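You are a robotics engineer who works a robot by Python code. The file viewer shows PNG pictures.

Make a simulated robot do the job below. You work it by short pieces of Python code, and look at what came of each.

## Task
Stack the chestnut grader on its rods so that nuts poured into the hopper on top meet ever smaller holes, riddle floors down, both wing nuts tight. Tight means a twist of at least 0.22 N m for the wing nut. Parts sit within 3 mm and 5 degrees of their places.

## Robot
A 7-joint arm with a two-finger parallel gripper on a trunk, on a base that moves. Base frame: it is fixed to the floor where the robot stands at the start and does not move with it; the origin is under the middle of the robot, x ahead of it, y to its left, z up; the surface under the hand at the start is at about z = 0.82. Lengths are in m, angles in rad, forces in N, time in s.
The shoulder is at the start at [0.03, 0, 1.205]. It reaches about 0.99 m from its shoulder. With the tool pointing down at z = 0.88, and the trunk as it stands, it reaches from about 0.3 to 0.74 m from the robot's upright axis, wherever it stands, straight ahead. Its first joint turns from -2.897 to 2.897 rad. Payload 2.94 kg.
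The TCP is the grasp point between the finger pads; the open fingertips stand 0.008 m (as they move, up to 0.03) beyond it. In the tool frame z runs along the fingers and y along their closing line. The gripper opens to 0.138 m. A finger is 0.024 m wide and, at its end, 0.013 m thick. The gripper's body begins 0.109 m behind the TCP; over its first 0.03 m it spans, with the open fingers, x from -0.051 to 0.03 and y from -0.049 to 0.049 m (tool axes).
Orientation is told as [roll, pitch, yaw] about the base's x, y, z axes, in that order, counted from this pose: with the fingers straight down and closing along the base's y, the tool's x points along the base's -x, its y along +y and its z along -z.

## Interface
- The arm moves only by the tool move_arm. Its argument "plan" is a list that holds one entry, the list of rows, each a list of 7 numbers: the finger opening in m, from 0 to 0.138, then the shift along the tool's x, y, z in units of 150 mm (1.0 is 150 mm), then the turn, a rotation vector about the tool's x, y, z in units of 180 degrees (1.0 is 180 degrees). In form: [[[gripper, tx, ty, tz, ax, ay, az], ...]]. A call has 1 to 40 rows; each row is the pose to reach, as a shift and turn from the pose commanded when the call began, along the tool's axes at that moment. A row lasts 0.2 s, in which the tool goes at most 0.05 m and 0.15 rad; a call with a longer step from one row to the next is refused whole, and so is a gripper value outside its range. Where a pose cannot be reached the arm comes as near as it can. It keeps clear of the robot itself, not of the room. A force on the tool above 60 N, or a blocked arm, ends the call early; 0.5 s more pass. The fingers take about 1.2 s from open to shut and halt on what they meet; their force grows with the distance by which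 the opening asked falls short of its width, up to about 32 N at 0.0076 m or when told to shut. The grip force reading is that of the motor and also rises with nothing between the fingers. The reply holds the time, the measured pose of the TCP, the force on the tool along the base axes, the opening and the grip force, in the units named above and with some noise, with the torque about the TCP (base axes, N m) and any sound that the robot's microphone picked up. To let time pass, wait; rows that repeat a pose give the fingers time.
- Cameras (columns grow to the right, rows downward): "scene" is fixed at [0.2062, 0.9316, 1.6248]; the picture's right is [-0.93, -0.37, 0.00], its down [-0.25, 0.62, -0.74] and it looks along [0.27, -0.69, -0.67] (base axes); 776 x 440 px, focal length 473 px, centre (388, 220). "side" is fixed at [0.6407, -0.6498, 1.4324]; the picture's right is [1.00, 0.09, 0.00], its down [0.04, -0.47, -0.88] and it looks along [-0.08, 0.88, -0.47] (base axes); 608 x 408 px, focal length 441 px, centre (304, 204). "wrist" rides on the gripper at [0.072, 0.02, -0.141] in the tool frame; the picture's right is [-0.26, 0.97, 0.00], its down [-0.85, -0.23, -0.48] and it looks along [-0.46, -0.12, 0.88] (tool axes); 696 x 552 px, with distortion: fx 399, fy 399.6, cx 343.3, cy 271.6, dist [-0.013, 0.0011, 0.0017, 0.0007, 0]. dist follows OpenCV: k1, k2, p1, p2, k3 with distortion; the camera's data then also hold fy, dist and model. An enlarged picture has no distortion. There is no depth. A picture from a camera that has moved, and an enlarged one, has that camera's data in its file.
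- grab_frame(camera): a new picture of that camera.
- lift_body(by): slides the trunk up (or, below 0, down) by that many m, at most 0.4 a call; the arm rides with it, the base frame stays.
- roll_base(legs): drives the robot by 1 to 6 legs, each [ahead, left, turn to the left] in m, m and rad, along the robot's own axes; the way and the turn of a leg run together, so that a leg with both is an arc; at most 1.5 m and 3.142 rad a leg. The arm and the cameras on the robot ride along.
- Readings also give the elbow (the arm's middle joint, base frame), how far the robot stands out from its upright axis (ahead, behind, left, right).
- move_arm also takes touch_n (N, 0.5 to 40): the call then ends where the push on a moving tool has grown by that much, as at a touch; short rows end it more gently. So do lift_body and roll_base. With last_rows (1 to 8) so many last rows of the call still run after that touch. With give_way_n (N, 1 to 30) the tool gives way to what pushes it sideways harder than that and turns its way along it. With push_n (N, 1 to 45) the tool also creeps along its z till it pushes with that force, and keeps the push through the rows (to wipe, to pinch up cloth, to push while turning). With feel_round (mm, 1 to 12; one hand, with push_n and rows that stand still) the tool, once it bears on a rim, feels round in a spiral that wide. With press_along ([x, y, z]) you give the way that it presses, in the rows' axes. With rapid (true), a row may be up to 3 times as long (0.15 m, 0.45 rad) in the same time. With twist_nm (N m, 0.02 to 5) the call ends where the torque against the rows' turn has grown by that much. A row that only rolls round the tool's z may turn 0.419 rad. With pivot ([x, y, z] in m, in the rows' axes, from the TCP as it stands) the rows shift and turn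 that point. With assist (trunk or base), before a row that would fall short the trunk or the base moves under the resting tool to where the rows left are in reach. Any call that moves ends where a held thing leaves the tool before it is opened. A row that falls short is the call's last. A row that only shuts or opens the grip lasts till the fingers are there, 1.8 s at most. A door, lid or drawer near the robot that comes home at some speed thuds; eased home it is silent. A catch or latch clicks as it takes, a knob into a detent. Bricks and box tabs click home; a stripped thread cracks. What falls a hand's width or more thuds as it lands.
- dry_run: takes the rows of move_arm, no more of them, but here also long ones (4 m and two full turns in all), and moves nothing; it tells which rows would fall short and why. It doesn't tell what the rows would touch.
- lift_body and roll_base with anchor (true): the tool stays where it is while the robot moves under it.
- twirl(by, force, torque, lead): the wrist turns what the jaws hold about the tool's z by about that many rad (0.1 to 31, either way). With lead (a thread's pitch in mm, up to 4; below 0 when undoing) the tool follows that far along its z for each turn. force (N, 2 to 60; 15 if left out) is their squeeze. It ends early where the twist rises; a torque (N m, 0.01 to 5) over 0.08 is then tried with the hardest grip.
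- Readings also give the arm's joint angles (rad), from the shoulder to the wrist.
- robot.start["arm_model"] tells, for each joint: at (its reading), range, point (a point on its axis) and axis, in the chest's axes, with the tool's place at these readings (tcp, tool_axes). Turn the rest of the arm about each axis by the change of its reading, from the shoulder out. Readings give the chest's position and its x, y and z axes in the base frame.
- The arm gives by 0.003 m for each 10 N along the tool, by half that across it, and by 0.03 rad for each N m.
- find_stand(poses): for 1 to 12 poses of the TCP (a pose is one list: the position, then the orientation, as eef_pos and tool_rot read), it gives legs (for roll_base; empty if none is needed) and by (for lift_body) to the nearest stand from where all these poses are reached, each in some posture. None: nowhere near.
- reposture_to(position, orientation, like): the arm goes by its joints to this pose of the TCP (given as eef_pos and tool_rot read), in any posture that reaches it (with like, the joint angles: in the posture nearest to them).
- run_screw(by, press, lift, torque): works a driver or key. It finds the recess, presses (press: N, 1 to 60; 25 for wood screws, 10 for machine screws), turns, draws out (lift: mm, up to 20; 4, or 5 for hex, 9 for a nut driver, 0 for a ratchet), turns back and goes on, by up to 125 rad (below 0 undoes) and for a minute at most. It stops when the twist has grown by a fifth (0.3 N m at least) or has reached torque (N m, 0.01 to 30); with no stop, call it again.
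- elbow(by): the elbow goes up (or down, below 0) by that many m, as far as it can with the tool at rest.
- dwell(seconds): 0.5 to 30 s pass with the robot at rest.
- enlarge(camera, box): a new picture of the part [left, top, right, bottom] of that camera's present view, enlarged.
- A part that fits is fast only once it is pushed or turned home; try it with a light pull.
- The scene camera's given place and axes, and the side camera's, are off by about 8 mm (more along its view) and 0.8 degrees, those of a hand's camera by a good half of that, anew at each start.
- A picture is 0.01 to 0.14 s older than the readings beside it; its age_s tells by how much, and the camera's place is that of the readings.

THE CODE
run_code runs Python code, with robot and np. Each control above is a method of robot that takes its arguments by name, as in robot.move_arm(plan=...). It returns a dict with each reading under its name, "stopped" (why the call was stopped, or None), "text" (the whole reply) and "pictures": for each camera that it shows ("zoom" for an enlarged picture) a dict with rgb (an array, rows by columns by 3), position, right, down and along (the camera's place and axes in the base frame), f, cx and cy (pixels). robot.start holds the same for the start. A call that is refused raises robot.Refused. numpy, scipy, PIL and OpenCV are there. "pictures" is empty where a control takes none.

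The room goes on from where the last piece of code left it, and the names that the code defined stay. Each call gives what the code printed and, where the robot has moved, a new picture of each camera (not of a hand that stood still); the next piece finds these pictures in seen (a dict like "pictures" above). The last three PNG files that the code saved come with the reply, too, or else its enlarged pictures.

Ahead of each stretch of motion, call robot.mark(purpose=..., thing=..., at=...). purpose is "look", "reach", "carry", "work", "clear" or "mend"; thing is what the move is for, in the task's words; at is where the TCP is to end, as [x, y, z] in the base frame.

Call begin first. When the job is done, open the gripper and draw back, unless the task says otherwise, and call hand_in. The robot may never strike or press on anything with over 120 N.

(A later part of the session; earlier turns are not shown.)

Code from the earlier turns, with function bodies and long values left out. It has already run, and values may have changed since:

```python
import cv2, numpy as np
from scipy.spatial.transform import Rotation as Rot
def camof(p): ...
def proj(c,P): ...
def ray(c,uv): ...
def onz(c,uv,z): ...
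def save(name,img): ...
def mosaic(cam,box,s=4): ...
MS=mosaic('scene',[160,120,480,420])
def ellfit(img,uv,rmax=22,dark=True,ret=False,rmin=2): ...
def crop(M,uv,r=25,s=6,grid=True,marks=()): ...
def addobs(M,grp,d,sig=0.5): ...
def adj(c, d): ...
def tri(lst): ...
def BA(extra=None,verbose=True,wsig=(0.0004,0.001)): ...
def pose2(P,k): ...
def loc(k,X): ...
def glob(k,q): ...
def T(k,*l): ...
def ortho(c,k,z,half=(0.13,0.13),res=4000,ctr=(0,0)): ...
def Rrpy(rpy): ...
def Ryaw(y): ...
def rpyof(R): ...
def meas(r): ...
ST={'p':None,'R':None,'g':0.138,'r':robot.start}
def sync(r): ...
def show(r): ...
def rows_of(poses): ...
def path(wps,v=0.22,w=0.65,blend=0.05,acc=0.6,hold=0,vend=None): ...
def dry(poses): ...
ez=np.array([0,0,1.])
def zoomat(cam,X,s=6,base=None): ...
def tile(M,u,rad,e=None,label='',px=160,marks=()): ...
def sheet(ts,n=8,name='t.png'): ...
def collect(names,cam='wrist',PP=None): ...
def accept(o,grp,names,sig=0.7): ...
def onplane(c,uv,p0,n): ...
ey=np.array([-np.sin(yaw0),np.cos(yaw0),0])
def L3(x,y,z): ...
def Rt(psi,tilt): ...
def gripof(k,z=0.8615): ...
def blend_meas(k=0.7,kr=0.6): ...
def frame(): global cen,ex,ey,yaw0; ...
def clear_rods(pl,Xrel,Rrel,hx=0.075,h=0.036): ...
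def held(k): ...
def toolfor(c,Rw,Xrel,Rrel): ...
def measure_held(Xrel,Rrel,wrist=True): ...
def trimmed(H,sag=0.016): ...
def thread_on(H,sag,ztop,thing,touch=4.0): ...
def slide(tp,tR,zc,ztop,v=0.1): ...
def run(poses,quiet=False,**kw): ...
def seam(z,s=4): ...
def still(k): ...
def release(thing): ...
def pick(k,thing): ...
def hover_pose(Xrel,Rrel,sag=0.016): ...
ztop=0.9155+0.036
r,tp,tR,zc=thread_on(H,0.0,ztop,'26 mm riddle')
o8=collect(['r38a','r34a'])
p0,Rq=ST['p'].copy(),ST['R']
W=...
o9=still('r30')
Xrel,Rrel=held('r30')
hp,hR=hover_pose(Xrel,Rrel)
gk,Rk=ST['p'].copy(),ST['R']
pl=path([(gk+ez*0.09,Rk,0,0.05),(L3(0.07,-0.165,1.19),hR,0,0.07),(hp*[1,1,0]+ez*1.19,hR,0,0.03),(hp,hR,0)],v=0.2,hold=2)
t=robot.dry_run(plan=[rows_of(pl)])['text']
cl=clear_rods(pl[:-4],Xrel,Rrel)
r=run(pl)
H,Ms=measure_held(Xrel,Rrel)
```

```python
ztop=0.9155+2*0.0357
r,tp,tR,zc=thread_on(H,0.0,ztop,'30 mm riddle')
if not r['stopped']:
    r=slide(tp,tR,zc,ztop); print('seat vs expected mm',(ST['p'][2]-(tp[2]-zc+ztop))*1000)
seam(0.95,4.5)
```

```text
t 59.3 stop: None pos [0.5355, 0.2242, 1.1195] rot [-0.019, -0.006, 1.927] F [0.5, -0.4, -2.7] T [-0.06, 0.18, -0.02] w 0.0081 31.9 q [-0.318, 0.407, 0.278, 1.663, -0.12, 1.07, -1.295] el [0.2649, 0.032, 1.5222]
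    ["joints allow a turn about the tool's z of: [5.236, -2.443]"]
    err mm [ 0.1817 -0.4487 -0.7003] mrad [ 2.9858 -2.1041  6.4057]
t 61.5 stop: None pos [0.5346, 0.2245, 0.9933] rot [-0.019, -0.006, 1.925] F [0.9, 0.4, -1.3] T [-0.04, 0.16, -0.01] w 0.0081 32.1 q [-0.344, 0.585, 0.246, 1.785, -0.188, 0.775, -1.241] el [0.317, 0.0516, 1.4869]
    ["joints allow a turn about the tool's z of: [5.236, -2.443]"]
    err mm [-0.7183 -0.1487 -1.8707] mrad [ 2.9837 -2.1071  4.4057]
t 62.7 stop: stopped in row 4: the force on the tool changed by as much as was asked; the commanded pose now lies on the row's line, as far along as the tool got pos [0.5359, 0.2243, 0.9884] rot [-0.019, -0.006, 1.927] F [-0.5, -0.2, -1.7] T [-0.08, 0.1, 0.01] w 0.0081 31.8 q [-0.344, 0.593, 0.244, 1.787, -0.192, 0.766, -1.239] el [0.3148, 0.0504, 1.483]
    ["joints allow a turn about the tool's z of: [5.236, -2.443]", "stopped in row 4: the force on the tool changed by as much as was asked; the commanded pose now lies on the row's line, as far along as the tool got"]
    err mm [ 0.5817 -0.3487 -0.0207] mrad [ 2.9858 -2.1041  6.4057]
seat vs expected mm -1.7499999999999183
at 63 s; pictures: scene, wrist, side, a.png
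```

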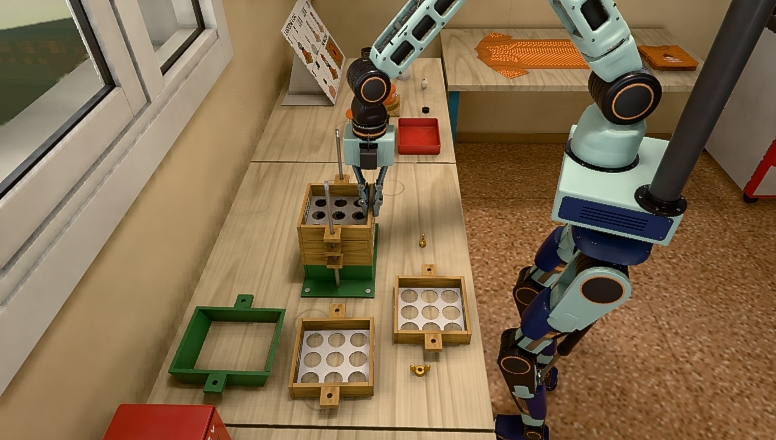

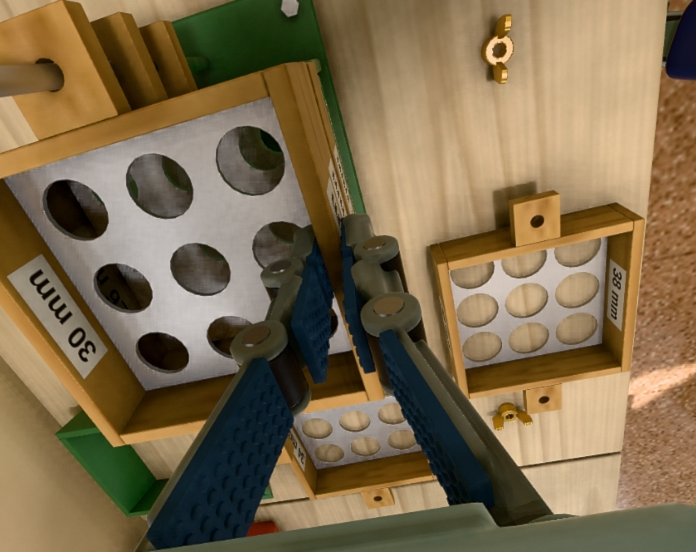

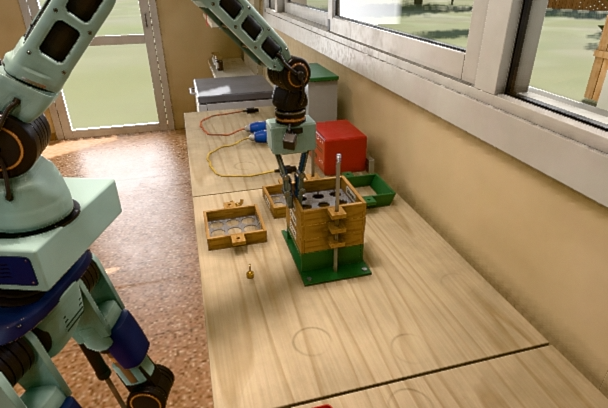

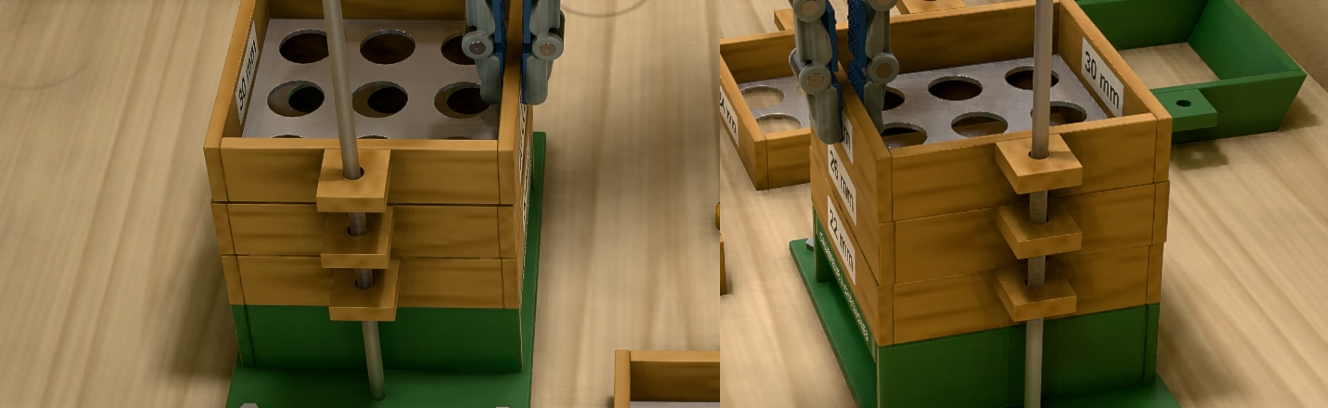

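```python
gk,Rk=gripof('r34',0.8595); print(loc('rod',gk))
p0,Rq=ST['p'].copy(),ST['R']
W=[(p0+ez*0.062,Rq,0.030,0.028),(L3(-0.125,0.11,1.045),Rk,0.032,0.07),(gk+ez*0.10,Rk,0.032,0.05),(gk+ez*0.04,Rk,0.032)]
pl=path(W,hold=1); dry(pl+[(gk,Rk,0.03)]); cl=clear_rods(pl,None,None); print(cl)
assert cl[1][0]>0.025
release('30 mm riddle')
robot.mark(purpose='reach',thing='34 mm riddle',at=gk.tolist())
r=run(path(W,hold=1)); o10=still('r34')
```

```text
[[-0.0829  0.2687  0.8595]]
15 every row is in reach
((9, None), (np.float64(0.0417), 0))
t 66.6 stop: None pos [0.4333, 0.4718, 0.8999] rot [0.003, -0.002, 1.961] F [0.2, -0.1, -1.1] T [0.02, -0.02, -0.02] w 0.0307 0.1 q [-0.831, 0.99, 0.269, 1.33, -0.291, 0.862, -0.789] el [0.3127, 0.2105, 1.3731]
    ["joints allow a turn about the tool's z of: [4.538, -2.618]"]
    err mm [ 1.2052 -0.1196  0.4   ] mrad [0.7087 3.5352 0.0739]
{'scene': {'r34a': [-0.2, -0.3], 'r34b': [-0.3, -0.1]}, 'side': {'r34a': [10.9, -2.4], 'r34b': [0.0, -0.0]}, 'wrist': {'r34a': [1.0, 11.0], 'r34b': [0.9, 0.8]}}
at 67 s; pictures: scene, wrist, side, t.png
```

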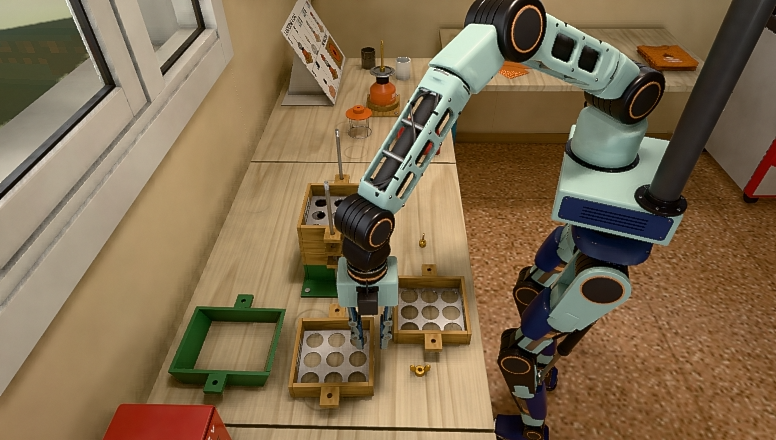

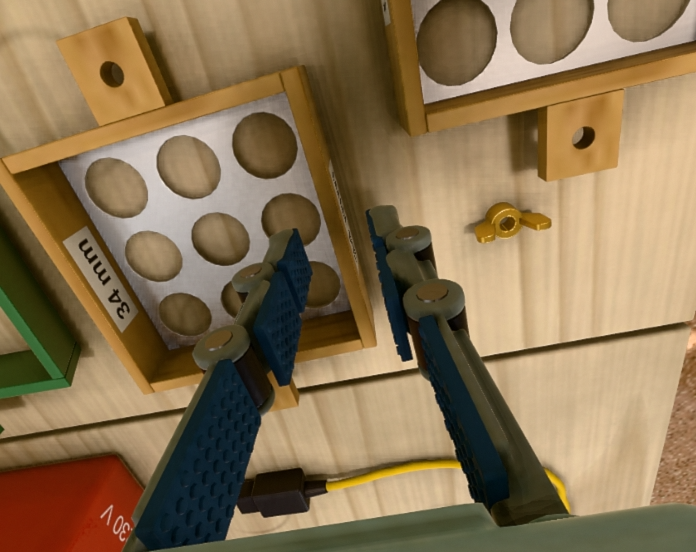

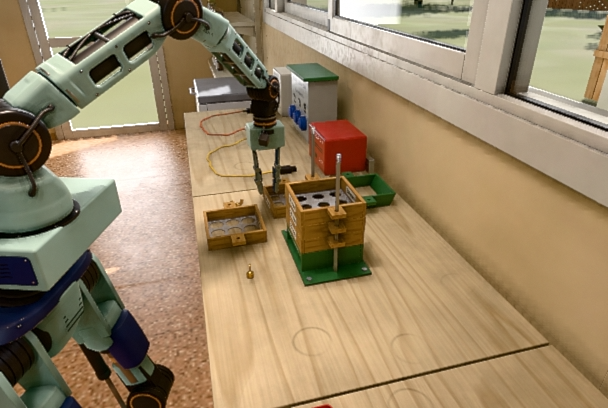

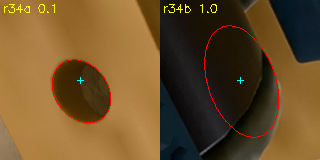

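```python
o=collect(['r34a','r38b']); accept(o,'wa',['r34a','r38b'],0.8)
r=pick('r34','34 mm riddle')
assert 0.005<r['gripper_width']<0.011
Xrel,Rrel=held('r34'); hp,hR=hover_pose(Xrel,Rrel); gk,Rk=ST['p'].copy(),ST['R']
pl=path([(gk*[1,1,0]+ez*1.188,Rk,0,0.07),(hp*[1,1,0]+ez*1.188,hR,0,0.03),(hp,hR,0)],v=0.2,hold=2)
t=robot.dry_run(plan=[rows_of(pl)])['text']; cl=clear_rods(pl[:-4],Xrel,Rrel); print(t,cl)
assert cl[0][0]>0.008 and cl[1][0]>0.015 and t.startswith('every')
robot.mark(purpose='carry',thing='34 mm riddle',at=hp.tolist())
r=run(pl); H,Ms=measure_held(Xrel,Rrel)
```

```text
t 69.1 stop: None pos [0.4302, 0.4719, 0.8606] rot [-0.005, -0.002, 1.961] F [0.3, 0.2, 0.9] T [0.02, -0.03, -0.03] w 0.0078 32.3 q [-0.845, 1.056, 0.25, 1.325, -0.309, 0.792, -0.773] el [0.3176, 0.2224, 1.3544]
    ['mean force: [-0.25, -0.28, 1.4]', "joints allow a turn about the tool's z of: [4.538, -2.618]"]
    err mm [-1.8948 -0.0196  1.1   ] mrad [ 3.7514 -3.8635  0.0659]
every row is in reach ((np.float64(0.0158), 16), (np.float64(0.0606), 14))
t 73.4 stop: None pos [0.5347, 0.2232, 1.1383] rot [-0.016, 0.003, 1.928] F [-0.5, 0.1, -1.5] T [-0.03, 0.13, 0.02] w 0.0078 32.0 q [-0.342, 0.386, 0.251, 1.632, -0.112, 1.122, -1.307] el [0.26, 0.0312, 1.5277]
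    ['mean force: [-0.25, -0.25, -1.6]', "joints allow a turn about the tool's z of: [5.236, -2.443]"]
    err mm [-1.6931 -0.7732  0.1202] mrad [-2.8128 -1.0433  4.0424]
ha rel. rod tip (local mm) [-0.46  0.41 19.58] res [[0.0, 0.0], [0.0, -0.0]]
hb rel. rod tip (local mm) [-1.7   0.35 18.56] res [[0.0, 0.0], [0.0, -0.0]]
spacing 0.18366055029764988
at 73 s; pictures: scene, wrist, side, t.png
```

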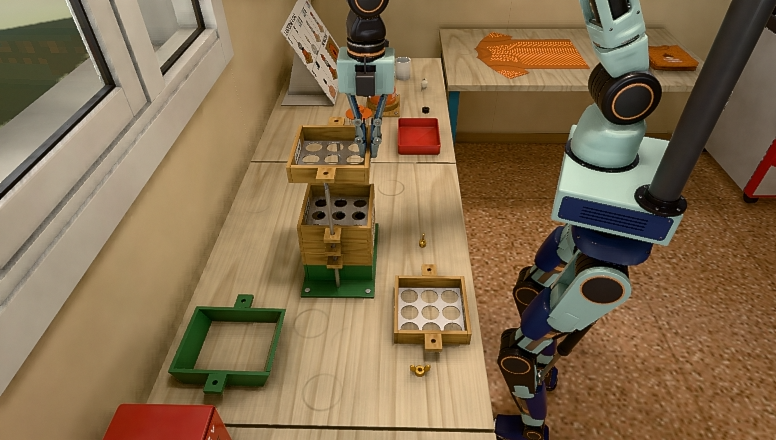

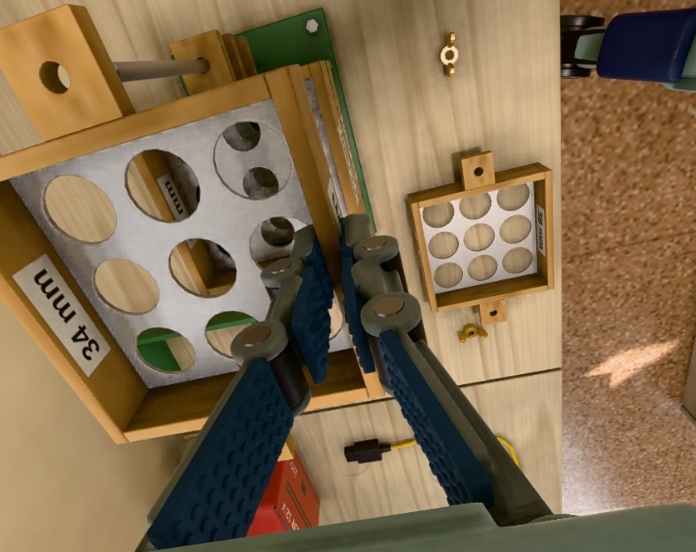

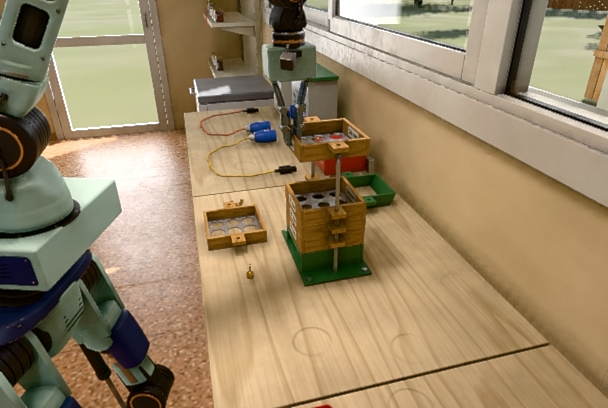

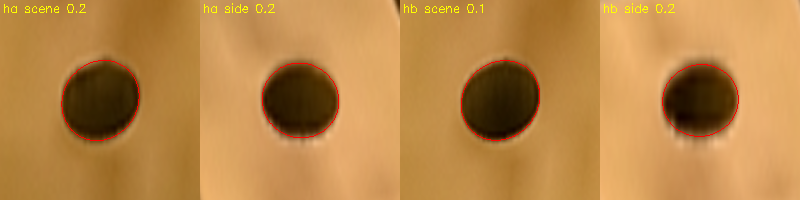

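```python
ztop=0.9148+3*0.0357
r,tp,tR,zc=thread_on(H,0.0,ztop,'34 mm riddle')
if not r['stopped']:
    r=slide(tp,tR,zc,ztop); print('seat vs expected mm',(ST['p'][2]-(tp[2]-zc+ztop))*1000)
seam(0.98,4.5)
```

```text
t 74.8 stop: None pos [0.5375, 0.2244, 1.1212] rot [-0.02, -0.006, 1.921] F [-0.2, 0.2, -2.2] T [-0.03, 0.11, 0.01] w 0.0078 31.7 q [-0.339, 0.403, 0.25, 1.66, -0.11, 1.073, -1.3] el [0.2629, 0.0366, 1.5244]
    ["joints allow a turn about the tool's z of: [5.236, -2.443]"]
    err mm [ 0.1175 -0.0104  1.021 ] mrad [ 1.722  -3.6504  3.782 ]
t 76.5 stop: None pos [0.5369, 0.2254, 1.0311] rot [-0.02, -0.006, 1.923] F [0.6, -0.3, -1.8] T [-0.05, 0.13, 0.04] w 0.0078 31.3 q [-0.353, 0.522, 0.234, 1.759, -0.152, 0.857, -1.267] el [0.2976, 0.0494, 1.5025]
    ["joints allow a turn about the tool's z of: [5.236, -2.443]"]
    err mm [-0.4825  0.9896  0.2868] mrad [ 1.7257 -3.6487  5.782 ]
t 77.8 stop: stopped in row 4: the force on the tool changed by as much as was asked; the commanded pose now lies on the row's line, as far along as the tool got pos [0.5376, 0.2241, 1.0268] rot [-0.022, -0.004, 1.923] F [-0.4, 0.1, -0.5] T [-0.14, 0.12, -0.01] w 0.0078 31.8 q [-0.354, 0.529, 0.232, 1.761, -0.157, 0.848, -1.262] el [0.3025, 0.0502, 1.502]
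    ["joints allow a turn about the tool's z of: [5.236, -2.443]", "stopped in row 4: the force on the tool changed by as much as was asked; the commanded pose now lies on the row's line, as far along as the tool got"]
    err mm [ 0.2175 -0.3104 -0.0132] mrad [ 0.5309 -6.2124  5.7764]
seat vs expected mm 0.9999999999998899
at 78 s; pictures: scene, wrist, side, a.png
```

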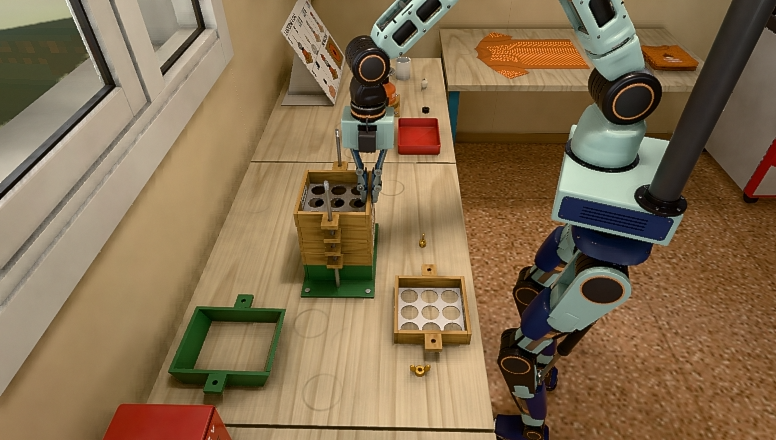

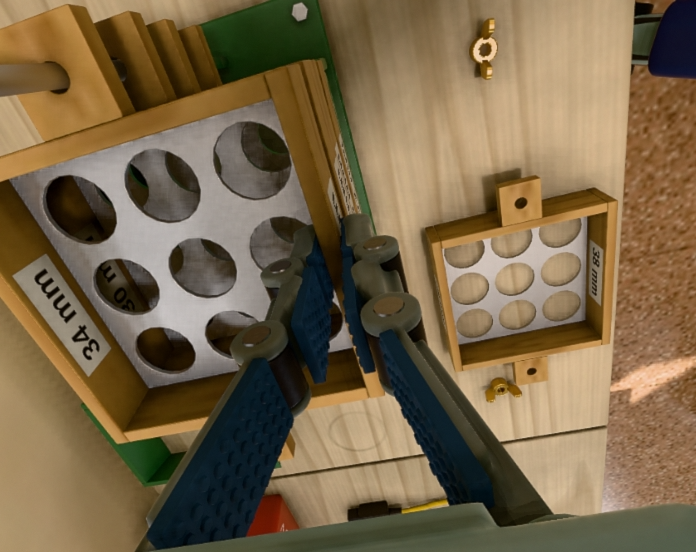

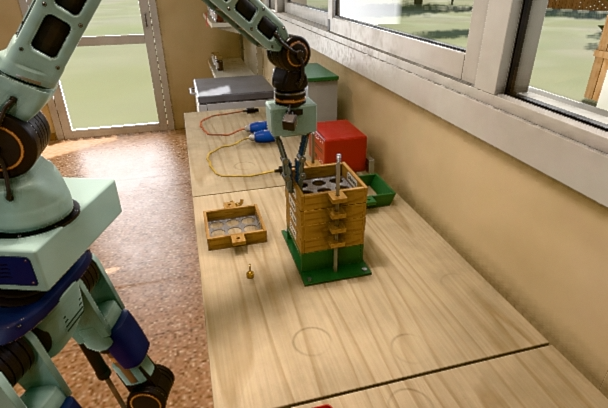

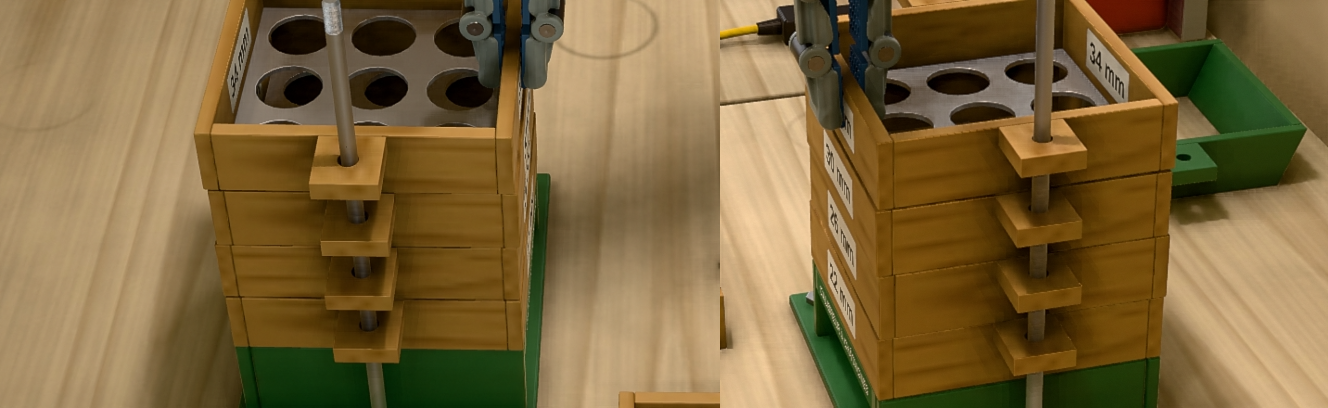

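```python
gk,Rk=gripof('r38',0.8595); print(loc('rod',gk))
p0,Rq=ST['p'].copy(),ST['R']
W=[(p0+ez*0.062,Rq,0.030,0.028),(L3(-0.20,0.085,1.07),Rk,0.032,0.07),(gk+ez*0.10,Rk,0.032,0.05),(gk+ez*0.04,Rk,0.032)]
pl=path(W,hold=1); dry(pl+[(gk,Rk,0.03)]); cl=clear_rods(pl,None,None); print(cl)
assert cl[1][0]>0.025
release('34 mm riddle')
robot.mark(purpose='reach',thing='38 mm riddle',at=gk.tolist())
r=run(path(W,hold=1)); o11=still('r38')
```

```text
[[-0.27    0.1568  0.8595]]
15 every row is in reach
((9, None), (np.float64(0.0459), 0))
t 81.4 stop: None pos [0.2952, 0.2999, 0.8996] rot [-0.002, 0.001, 1.929] F [-0.4, -1.1, 0.2] T [0.0, 0.02, -0.02] w 0.0311 0.0 q [-0.852, 0.597, 0.227, 2.201, -0.354, 0.377, -0.557] el [0.2522, 0.146, 1.4853]
    ["joints allow a turn about the tool's z of: [4.887, -3.142]"]
    err mm [-0.0194 -2.253   0.1   ] mrad [-0.2376 -2.2234  2.0758]
{'scene': {'r38a': [-0.1, -0.2], 'r38b': [-0.0, -0.2]}, 'side': {'r38a': [-0.1, -0.0], 'r38b': [-0.0, -0.0]}, 'wrist': {'r38a': [3.0, -0.3], 'r38b': [2.4, -3.5]}}
at 81 s; pictures: scene, wrist, side, t.png
```

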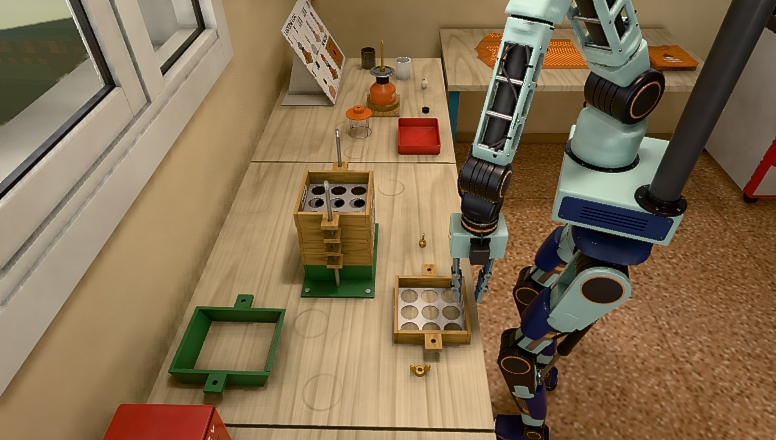

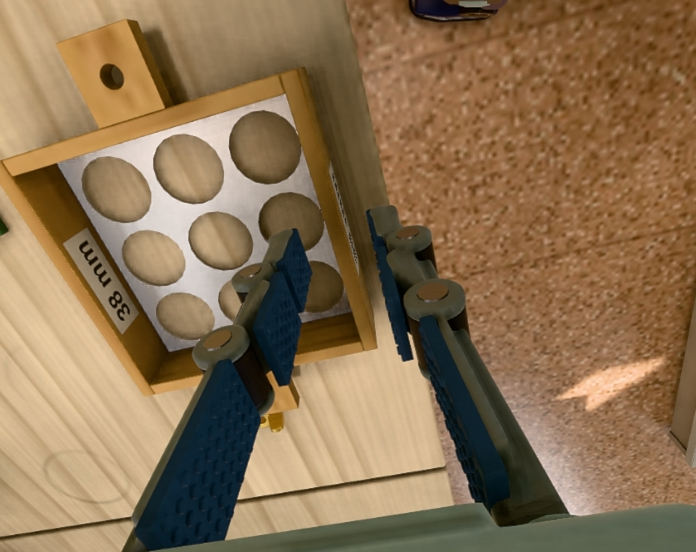

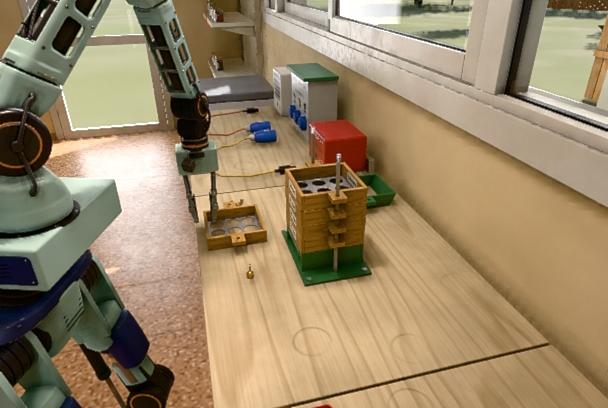

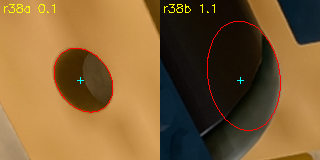

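```python
r=pick('r38','38 mm riddle')
assert 0.005<r['gripper_width']<0.011
Xrel,Rrel=held('r38'); hp,hR=hover_pose(Xrel,Rrel); gk,Rk=ST['p'].copy(),ST['R']
pl=path([(gk+ez*0.08,Rk,0,0.05),(L3(-0.245,0.125,1.188),hR,0,0.09),(hp*[1,1,0]+ez*1.188,hR,0,0.03),(hp,hR,0)],v=0.2,hold=2)
t=robot.dry_run(plan=[rows_of(pl)])['text']; cl=clear_rods(pl[:-4],Xrel,Rrel); print(t,cl)
assert cl[0][0]>0.008 and cl[1][0]>0.015 and t.startswith('every')
robot.mark(purpose='carry',thing='38 mm riddle',at=hp.tolist())
r=run(pl); H,Ms=measure_held(Xrel,Rrel)
```

```text
t 83.8 stop: None pos [0.2944, 0.3022, 0.8607] rot [-0.002, 0.001, 1.929] F [-0.1, -0.9, 0.3] T [0.05, 0.06, -0.01] w 0.008 31.4 q [-0.906, 0.703, 0.168, 2.176, -0.391, 0.288, -0.52] el [0.2597, 0.1771, 1.4607]
    ['mean force: [0.18, 0.02, -0.06]', "joints allow a turn about the tool's z of: [4.887, -3.142]"]
    err mm [-0.8194  0.047   1.2   ] mrad [-0.2376 -2.2234  2.0758]
every row is in reach ((np.float64(0.0168), 14), (np.float64(0.0851), 14))
t 87.7 stop: None pos [0.5359, 0.2247, 1.1378] rot [-0.015, 0.002, 1.925] F [1.0, 0.6, -1.3] T [-0.04, 0.13, 0.02] w 0.008 32.3 q [-0.274, 0.4, 0.344, 1.627, -0.15, 1.129, -1.269] el [0.2664, 0.0254, 1.5271]
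    ['mean force: [0.07, 0.3, -2.09]', "joints allow a turn about the tool's z of: [4.538, -2.443]"]
    err mm [-0.4931  0.7268 -0.3793] mrad [-2.2226  0.2454  1.0414]
ha rel. rod tip (local mm) [ 0.08  1.02 19.88] res [[0.1, 0.0], [0.1, -0.0]]
hb rel. rod tip (local mm) [ 0.06  0.95 19.58] res [[-0.0, -0.0], [-0.0, 0.0]]
spacing 0.18364250430907164
at 88 s; pictures: scene, wrist, side, t.png
```

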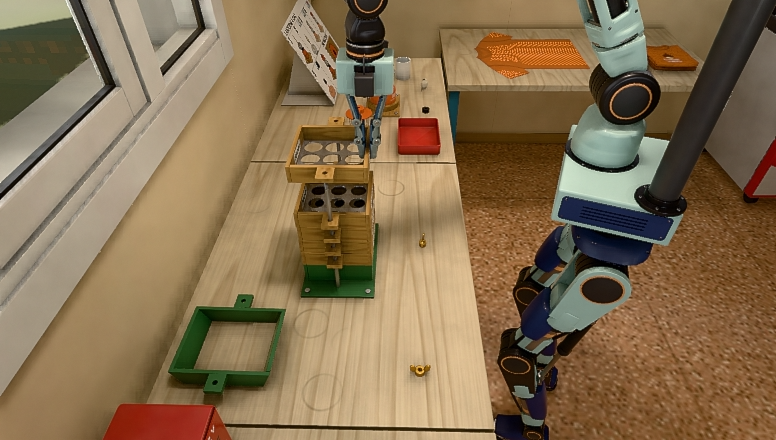

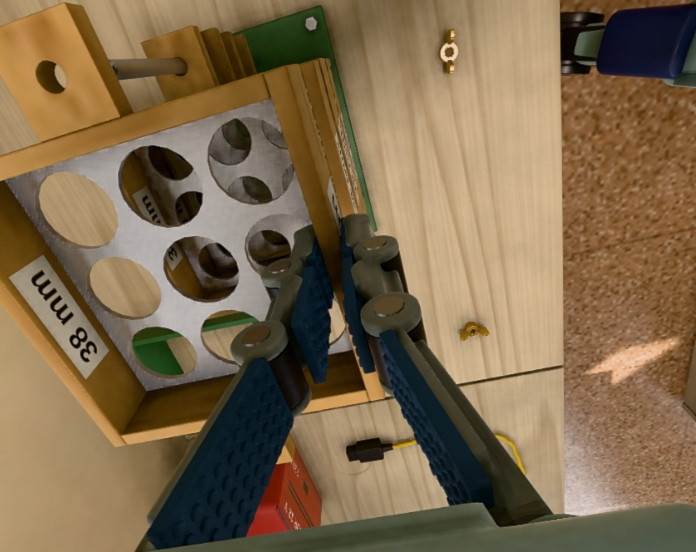

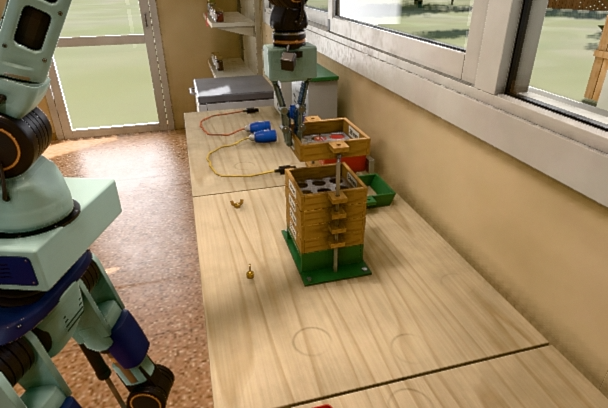

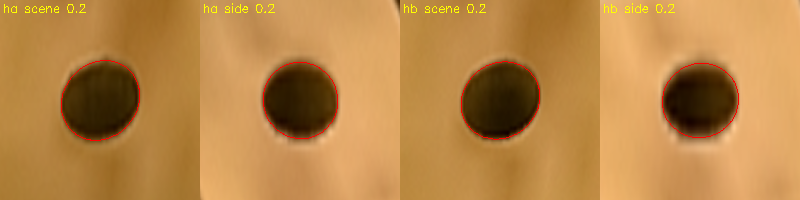

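```python
ztop=0.915+4*0.0357
r,tp,tR,zc=thread_on(H,0.0,ztop,'38 mm riddle')
if not r['stopped']:
    r=slide(tp,tR,zc,ztop); print('seat vs expected mm',(ST['p'][2]-(tp[2]-zc+ztop))*1000)
seam(1.01,4.5)
D,P=BA(wsig=(0.0008,0.0025),verbose=False); frame(); ZT=P['roda'][2]
for k in ['r22','hop','rod']:
    c,y,L=pose2(P,k); print(k,c,np.degrees(y).round(2),L.round(4))
cS=adj(MS,D['scene']); zt=P['r22a'][2]-0.0358
save('b.png',np.hstack([ortho(cS,'hop',P['hopa'][2],(0.11,0.09),4000),ortho(cS,'hop',zt,(0.11,0.09),4000)]))
```

```text
t 89.2 stop: None pos [0.5367, 0.2232, 1.1198] rot [-0.013, 0.003, 1.925] F [0.1, -0.4, -1.3] T [-0.02, 0.14, -0.05] w 0.008 32.1 q [-0.274, 0.415, 0.34, 1.656, -0.157, 1.084, -1.264] el [0.2705, 0.0246, 1.5236]
    ["joints allow a turn about the tool's z of: [5.236, -2.443]"]
    err mm [ 0.0335  0.1725 -0.3777] mrad [-5.3967  1.2056  1.1416]
t 90.6 stop: None pos [0.5363, 0.2244, 1.0669] rot [-0.015, 0.001, 1.924] F [0.2, 0.3, -1.2] T [-0.05, 0.1, -0.02] w 0.008 32.3 q [-0.286, 0.482, 0.326, 1.724, -0.188, 0.953, -1.237] el [0.2864, 0.0366, 1.5108]
    ["joints allow a turn about the tool's z of: [5.236, -2.443]"]
    err mm [-0.3665  1.3725  0.8487] mrad [-2.8279  0.0234  0.1439]
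t 91.8 stop: stopped in row 4: the force on the tool changed by as much as was asked; the commanded pose now lies on the row's line, as far along as the tool got pos [0.5359, 0.2248, 1.0623] rot [-0.015, 0.001, 1.924] F [-0.7, 0.3, -2.0] T [-0.05, 0.11, 0.0] w 0.008 31.9 q [-0.286, 0.489, 0.326, 1.728, -0.192, 0.944, -1.236] el [0.2892, 0.0346, 1.5056]
    ["joints allow a turn about the tool's z of: [5.236, -2.443]", "stopped in row 4: the force on the tool changed by as much as was asked; the commanded pose now lies on the row's line, as far along as the tool got"]
    err mm [-0.7665  1.7725 -0.0013] mrad [-2.8279  0.0234  0.1439]
seat vs expected mm 1.2499999999999734
r22 [0.6995 0.0002 0.8562] 20.5 0.1838
hop [0.6913 0.5514 0.8602] 19.16 0.1839
rod [0.6028 0.2489 1.1141] 20.21 0.1839
at 92 s; pictures: scene, wrist, side, a.png, b.png
```

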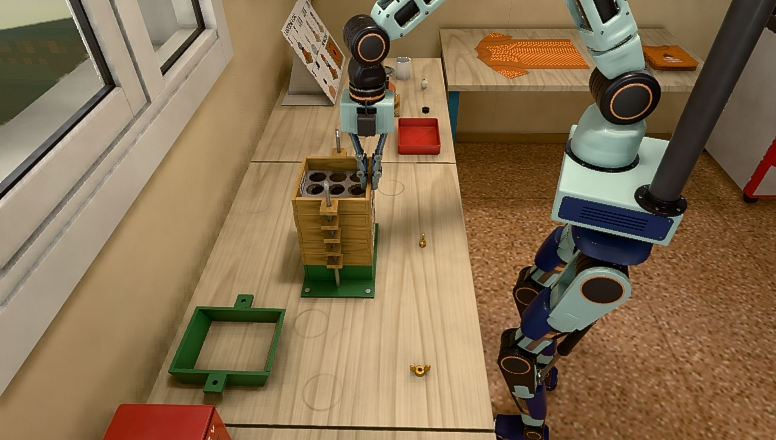

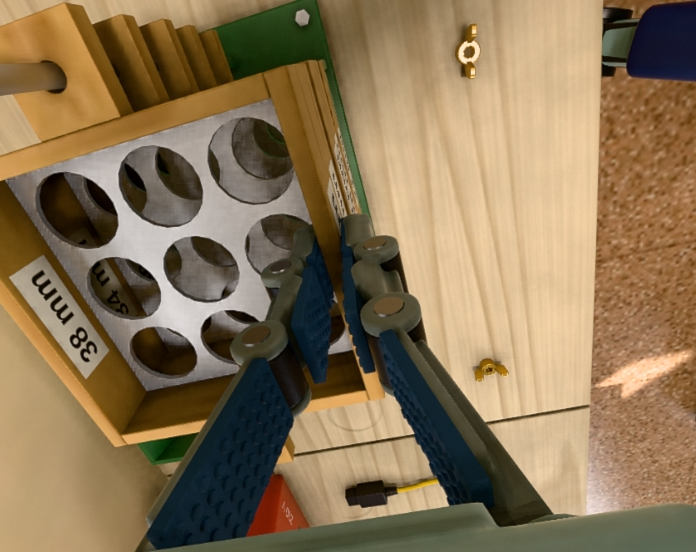

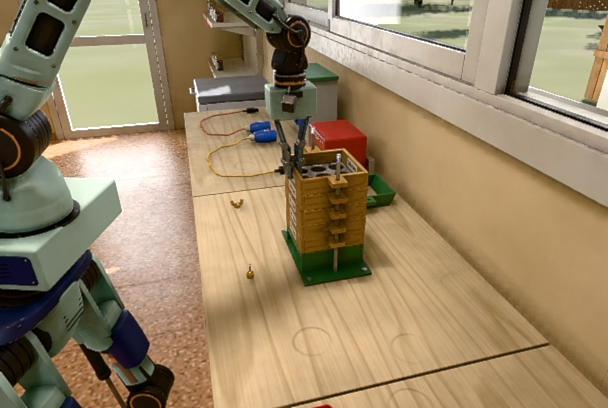

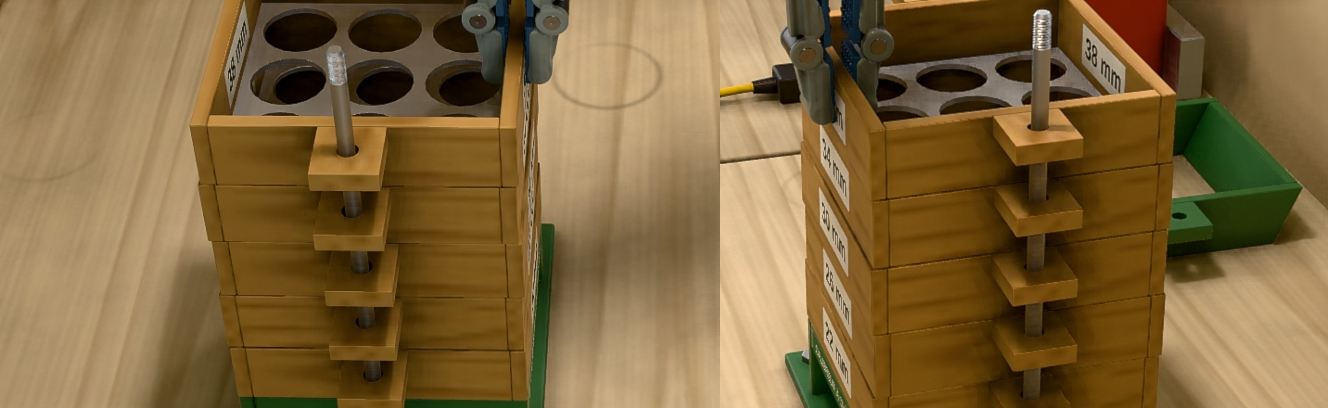

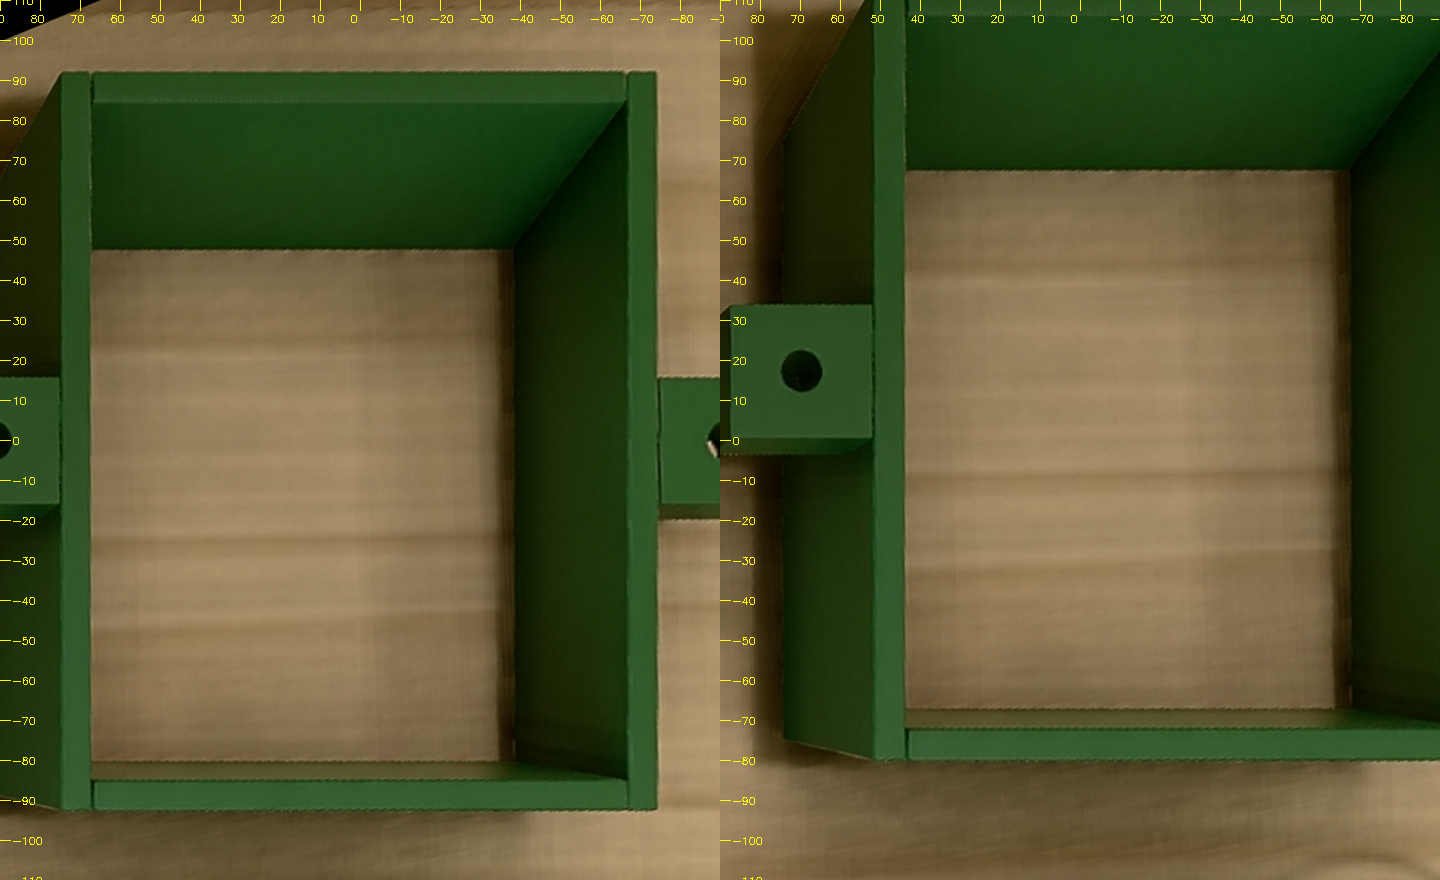

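```python
yh=pose2(P,'hop')[1]; eyh=np.array([-np.sin(yh),np.cos(yh),0])
Rh=Rot.from_rotvec(-eyh*np.radians(23.6)).as_matrix()@Ryaw(yh+np.pi/2)
gh=glob('hop',[-0.0885,0,P['hopa'][2]+0.0005])[0]; print(loc('rod',gh),Rh[:,2])
p0,Rq=ST['p'].copy(),ST['R']
Rm=Rot.from_rotvec(-eyh*np.radians(12)).as_matrix()@Ryaw(yh+np.pi/2)
W=[(p0+ez*0.07,Rq,0.030,0.03),(L3(-0.06,0.22,1.11),Rm,0.030,0.09),(gh-Rh[:,2]*0.11,Rh,0.030,0.05),(gh-Rh[:,2]*0.042,Rh,0.030)]
pl=path(W,hold=1); dry(pl+[(gh,Rh,0.03)]); cl=clear_rods(pl,None,None); print(cl)
print([np.round(loc('rod',x[0])[0],3).tolist() for x in pl])
assert cl[1][0]>0.022
release('38 mm riddle')
robot.mark(purpose='reach',thing='hopper',at=gh.tolist())
r=run(path(W,hold=1)); o12=still('hop')
```

```text
[[0.099  0.2549 0.8607]] [ 0.3782  0.1314 -0.9164]
17 every row is in reach
((9, None), (np.float64(0.0139), 5))
[[-0.071, -0.001, 1.069], [-0.071, -0.001, 1.091], [-0.071, 0.006, 1.124], [-0.069, 0.048, 1.127], [-0.066, 0.091, 1.123], [-0.064, 0.134, 1.119], [-0.059, 0.175, 1.11], [-0.044, 0.21, 1.089], [-0.021, 0.231, 1.059], [0.005, 0.24, 1.026], [0.031, 0.248, 0.992], [0.054, 0.254, 0.957], [0.071, 0.255, 0.925], [0.079, 0.255, 0.906], [0.082, 0.255, 0.899], [0.082, 0.255, 0.899]]
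Traceback (most recent call last):
  File "code45", line 10, in <module>
    assert cl[1][0]>0.022
           ^^^^^^^^^^^^^^
AssertionError
at 92 s; pictures: scene, wrist, side
```

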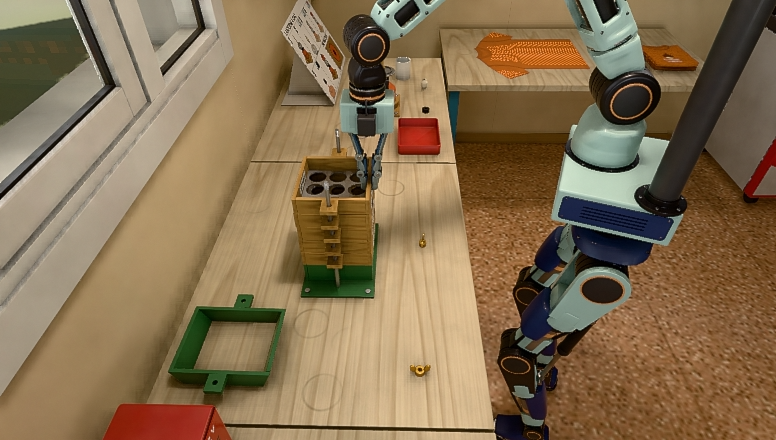

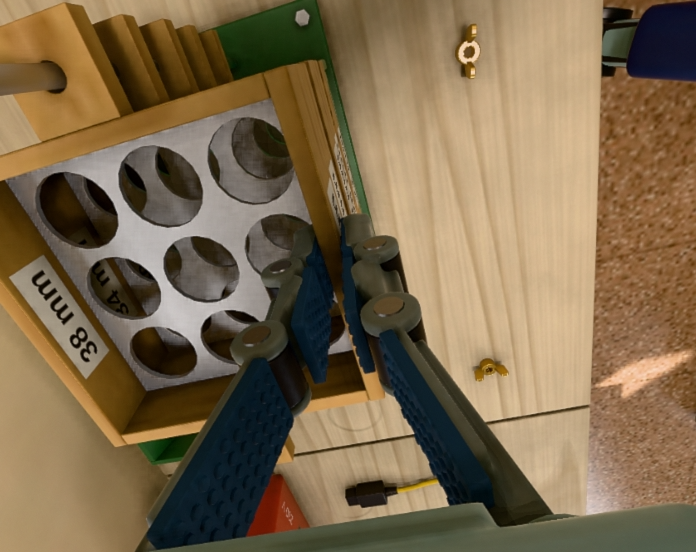

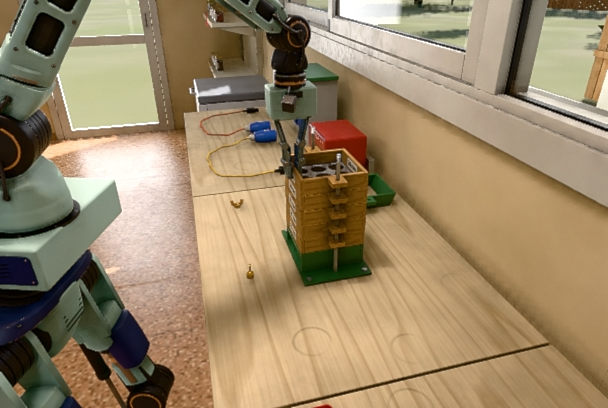

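```python
W=[(p0+ez*0.07,Rq,0.030,0.03),(L3(-0.10,0.21,1.12),Rm,0.030,0.09),(gh-Rh[:,2]*0.11,Rh,0.030,0.05),(gh-Rh[:,2]*0.042,Rh,0.030)]
pl=path(W,hold=1); dry(pl+[(gh,Rh,0.03)]); cl=clear_rods(pl,None,None); print(cl)
assert cl[1][0]>0.022
release('38 mm riddle')
robot.mark(purpose='reach',thing='hopper',at=gh.tolist())
r=run(path(W,hold=1)); o12=still('hop')
```

```text
18 every row is in reach
((9, None), (np.float64(0.0302), 4))
t 96.4 stop: None pos [0.5908, 0.5191, 0.8973] rot [-0.411, 0.003, 1.906] F [0.4, 0.6, 0.4] T [-0.01, 0.0, 0.0] w 0.0305 0.1 q [-0.841, 1.134, 0.171, 1.086, -0.627, 0.661, -0.569] el [0.3285, 0.2289, 1.326]
    ["joints allow a turn about the tool's z of: [4.363, -2.618]"]
    err mm [-1.0137  2.2857 -1.9301] mrad [-3.1284 -0.138   0.7506]
{'scene': {'hopa': [-0.2, -0.1], 'hopb': [0.1, -0.0]}, 'side': {'hopa': [-0.1, 0.2], 'hopb': [-2.7, -7.7]}, 'wrist': {'hopa': [-4.9, 1.5], 'hopb': [11.4, 1.0]}}
at 96 s; pictures: scene, wrist, side, t.png
```

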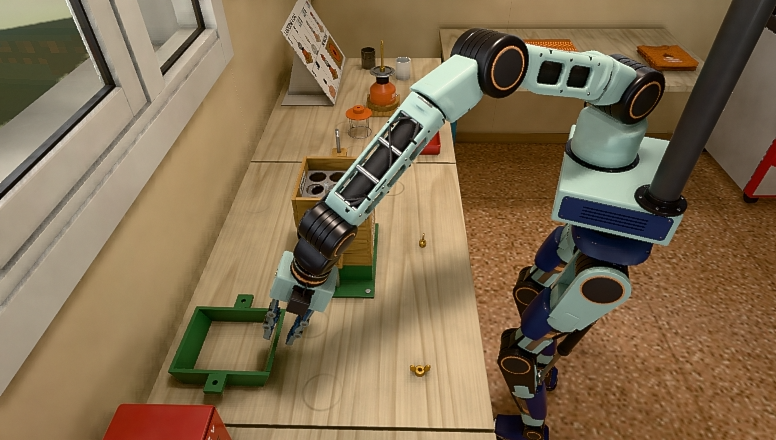

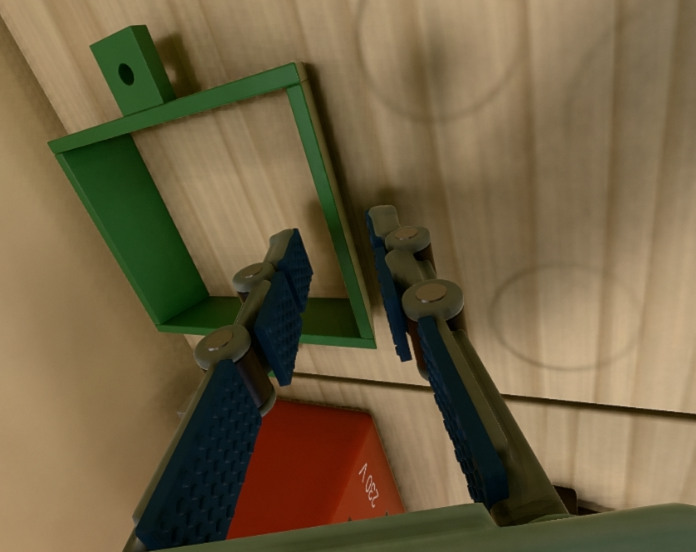

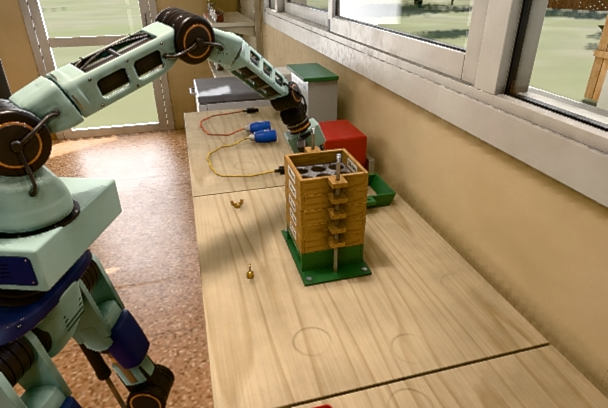

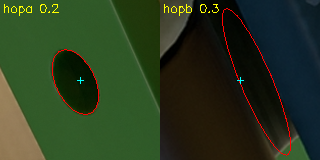

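```python
blend_meas(0.5,0.4)
robot.mark(purpose='reach',thing='hopper',at=gh.tolist())
r=run(path([(gh-Rh[:,2]*0.022,Rh,0.028,0.01),(gh,Rh,0.024)],v=0.09)+[(gh,Rh,0.0)]*2)
assert 0.005<r['gripper_width']<0.011
o=collect(['hopa']); hole0=(o['hopa'][1]-[o['hopa'][0]['cx'],o['hopa'][0]['cy']])/o['hopa'][0]['f']; print(hole0)
Xrel,Rrel=held('hop'); hp,hR=hover_pose(Xrel,Rrel,0.014); gk,Rk=ST['p'].copy(),ST['R']
pl=path([(gk+ez*0.08,Rk,0,0.05),(L3(0.03,0.225,1.192),hR,0,0.08),(hp*[1,1,0]+ez*1.192,hR,0,0.03),(hp,hR,0)],v=0.2,hold=2)
t=robot.dry_run(plan=[rows_of(pl)])['text']; cl=clear_rods(pl[:-4],Xrel,Rrel,0.093,0.04); print(t,cl)
assert cl[0][0]>0.008 and cl[1][0]>0.015 and t.startswith('every')
robot.mark(purpose='carry',thing='hopper',at=hp.tolist())
r=run(pl); H,Ms=measure_held(Xrel,Rrel)
```

```text
t 98.9 stop: None pos [0.6069, 0.5222, 0.8618] rot [-0.417, -0.002, 1.907] F [1.3, 0.8, 0.6] T [-0.01, -0.01, -0.02] w 0.0072 31.9 q [-0.834, 1.243, 0.169, 0.974, -0.628, 0.651, -0.59] el [0.3385, 0.2348, 1.2886]
    ['mean force: [1.26, -0.01, 0.37]', "joints allow a turn about the tool's z of: [4.363, -2.618]"]
    err mm [-0.7967 -0.1337  1.0571] mrad [ 3.5677 -4.16    1.7468]
[-0.6807 -0.4751]
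every row is in reach ((np.float64(0.0145), 16), (np.float64(0.051), 5))
t 103.2 stop: None pos [0.5197, 0.217, 1.134] rot [-0.426, -0.002, 1.929] F [0.0, -0.3, -0.7] T [-0.01, 0.09, -0.01] w 0.0072 31.8 q [-0.326, 0.103, 0.283, 2.1, -0.25, 0.541, -1.136] el [0.1691, 0.0025, 1.559]
    ['mean force: [0.11, 0.04, -1.25]', "joints allow a turn about the tool's z of: [4.014, -1.92]"]
    err mm [-0.0927 -1.3541 -1.61  ] mrad [1.9106 0.6002 5.4619]
ha rel. rod tip (local mm) [ 0.49  0.35 18.8 ] res [[-0.0, -0.0], [-0.0, 0.0]]
hb rel. rod tip (local mm) [-0.32  0.35 18.79] res [[-0.0, -0.0], [-0.0, 0.0]]
spacing 0.1838947111199866
at 103 s; pictures: scene, wrist, side, t.png
```

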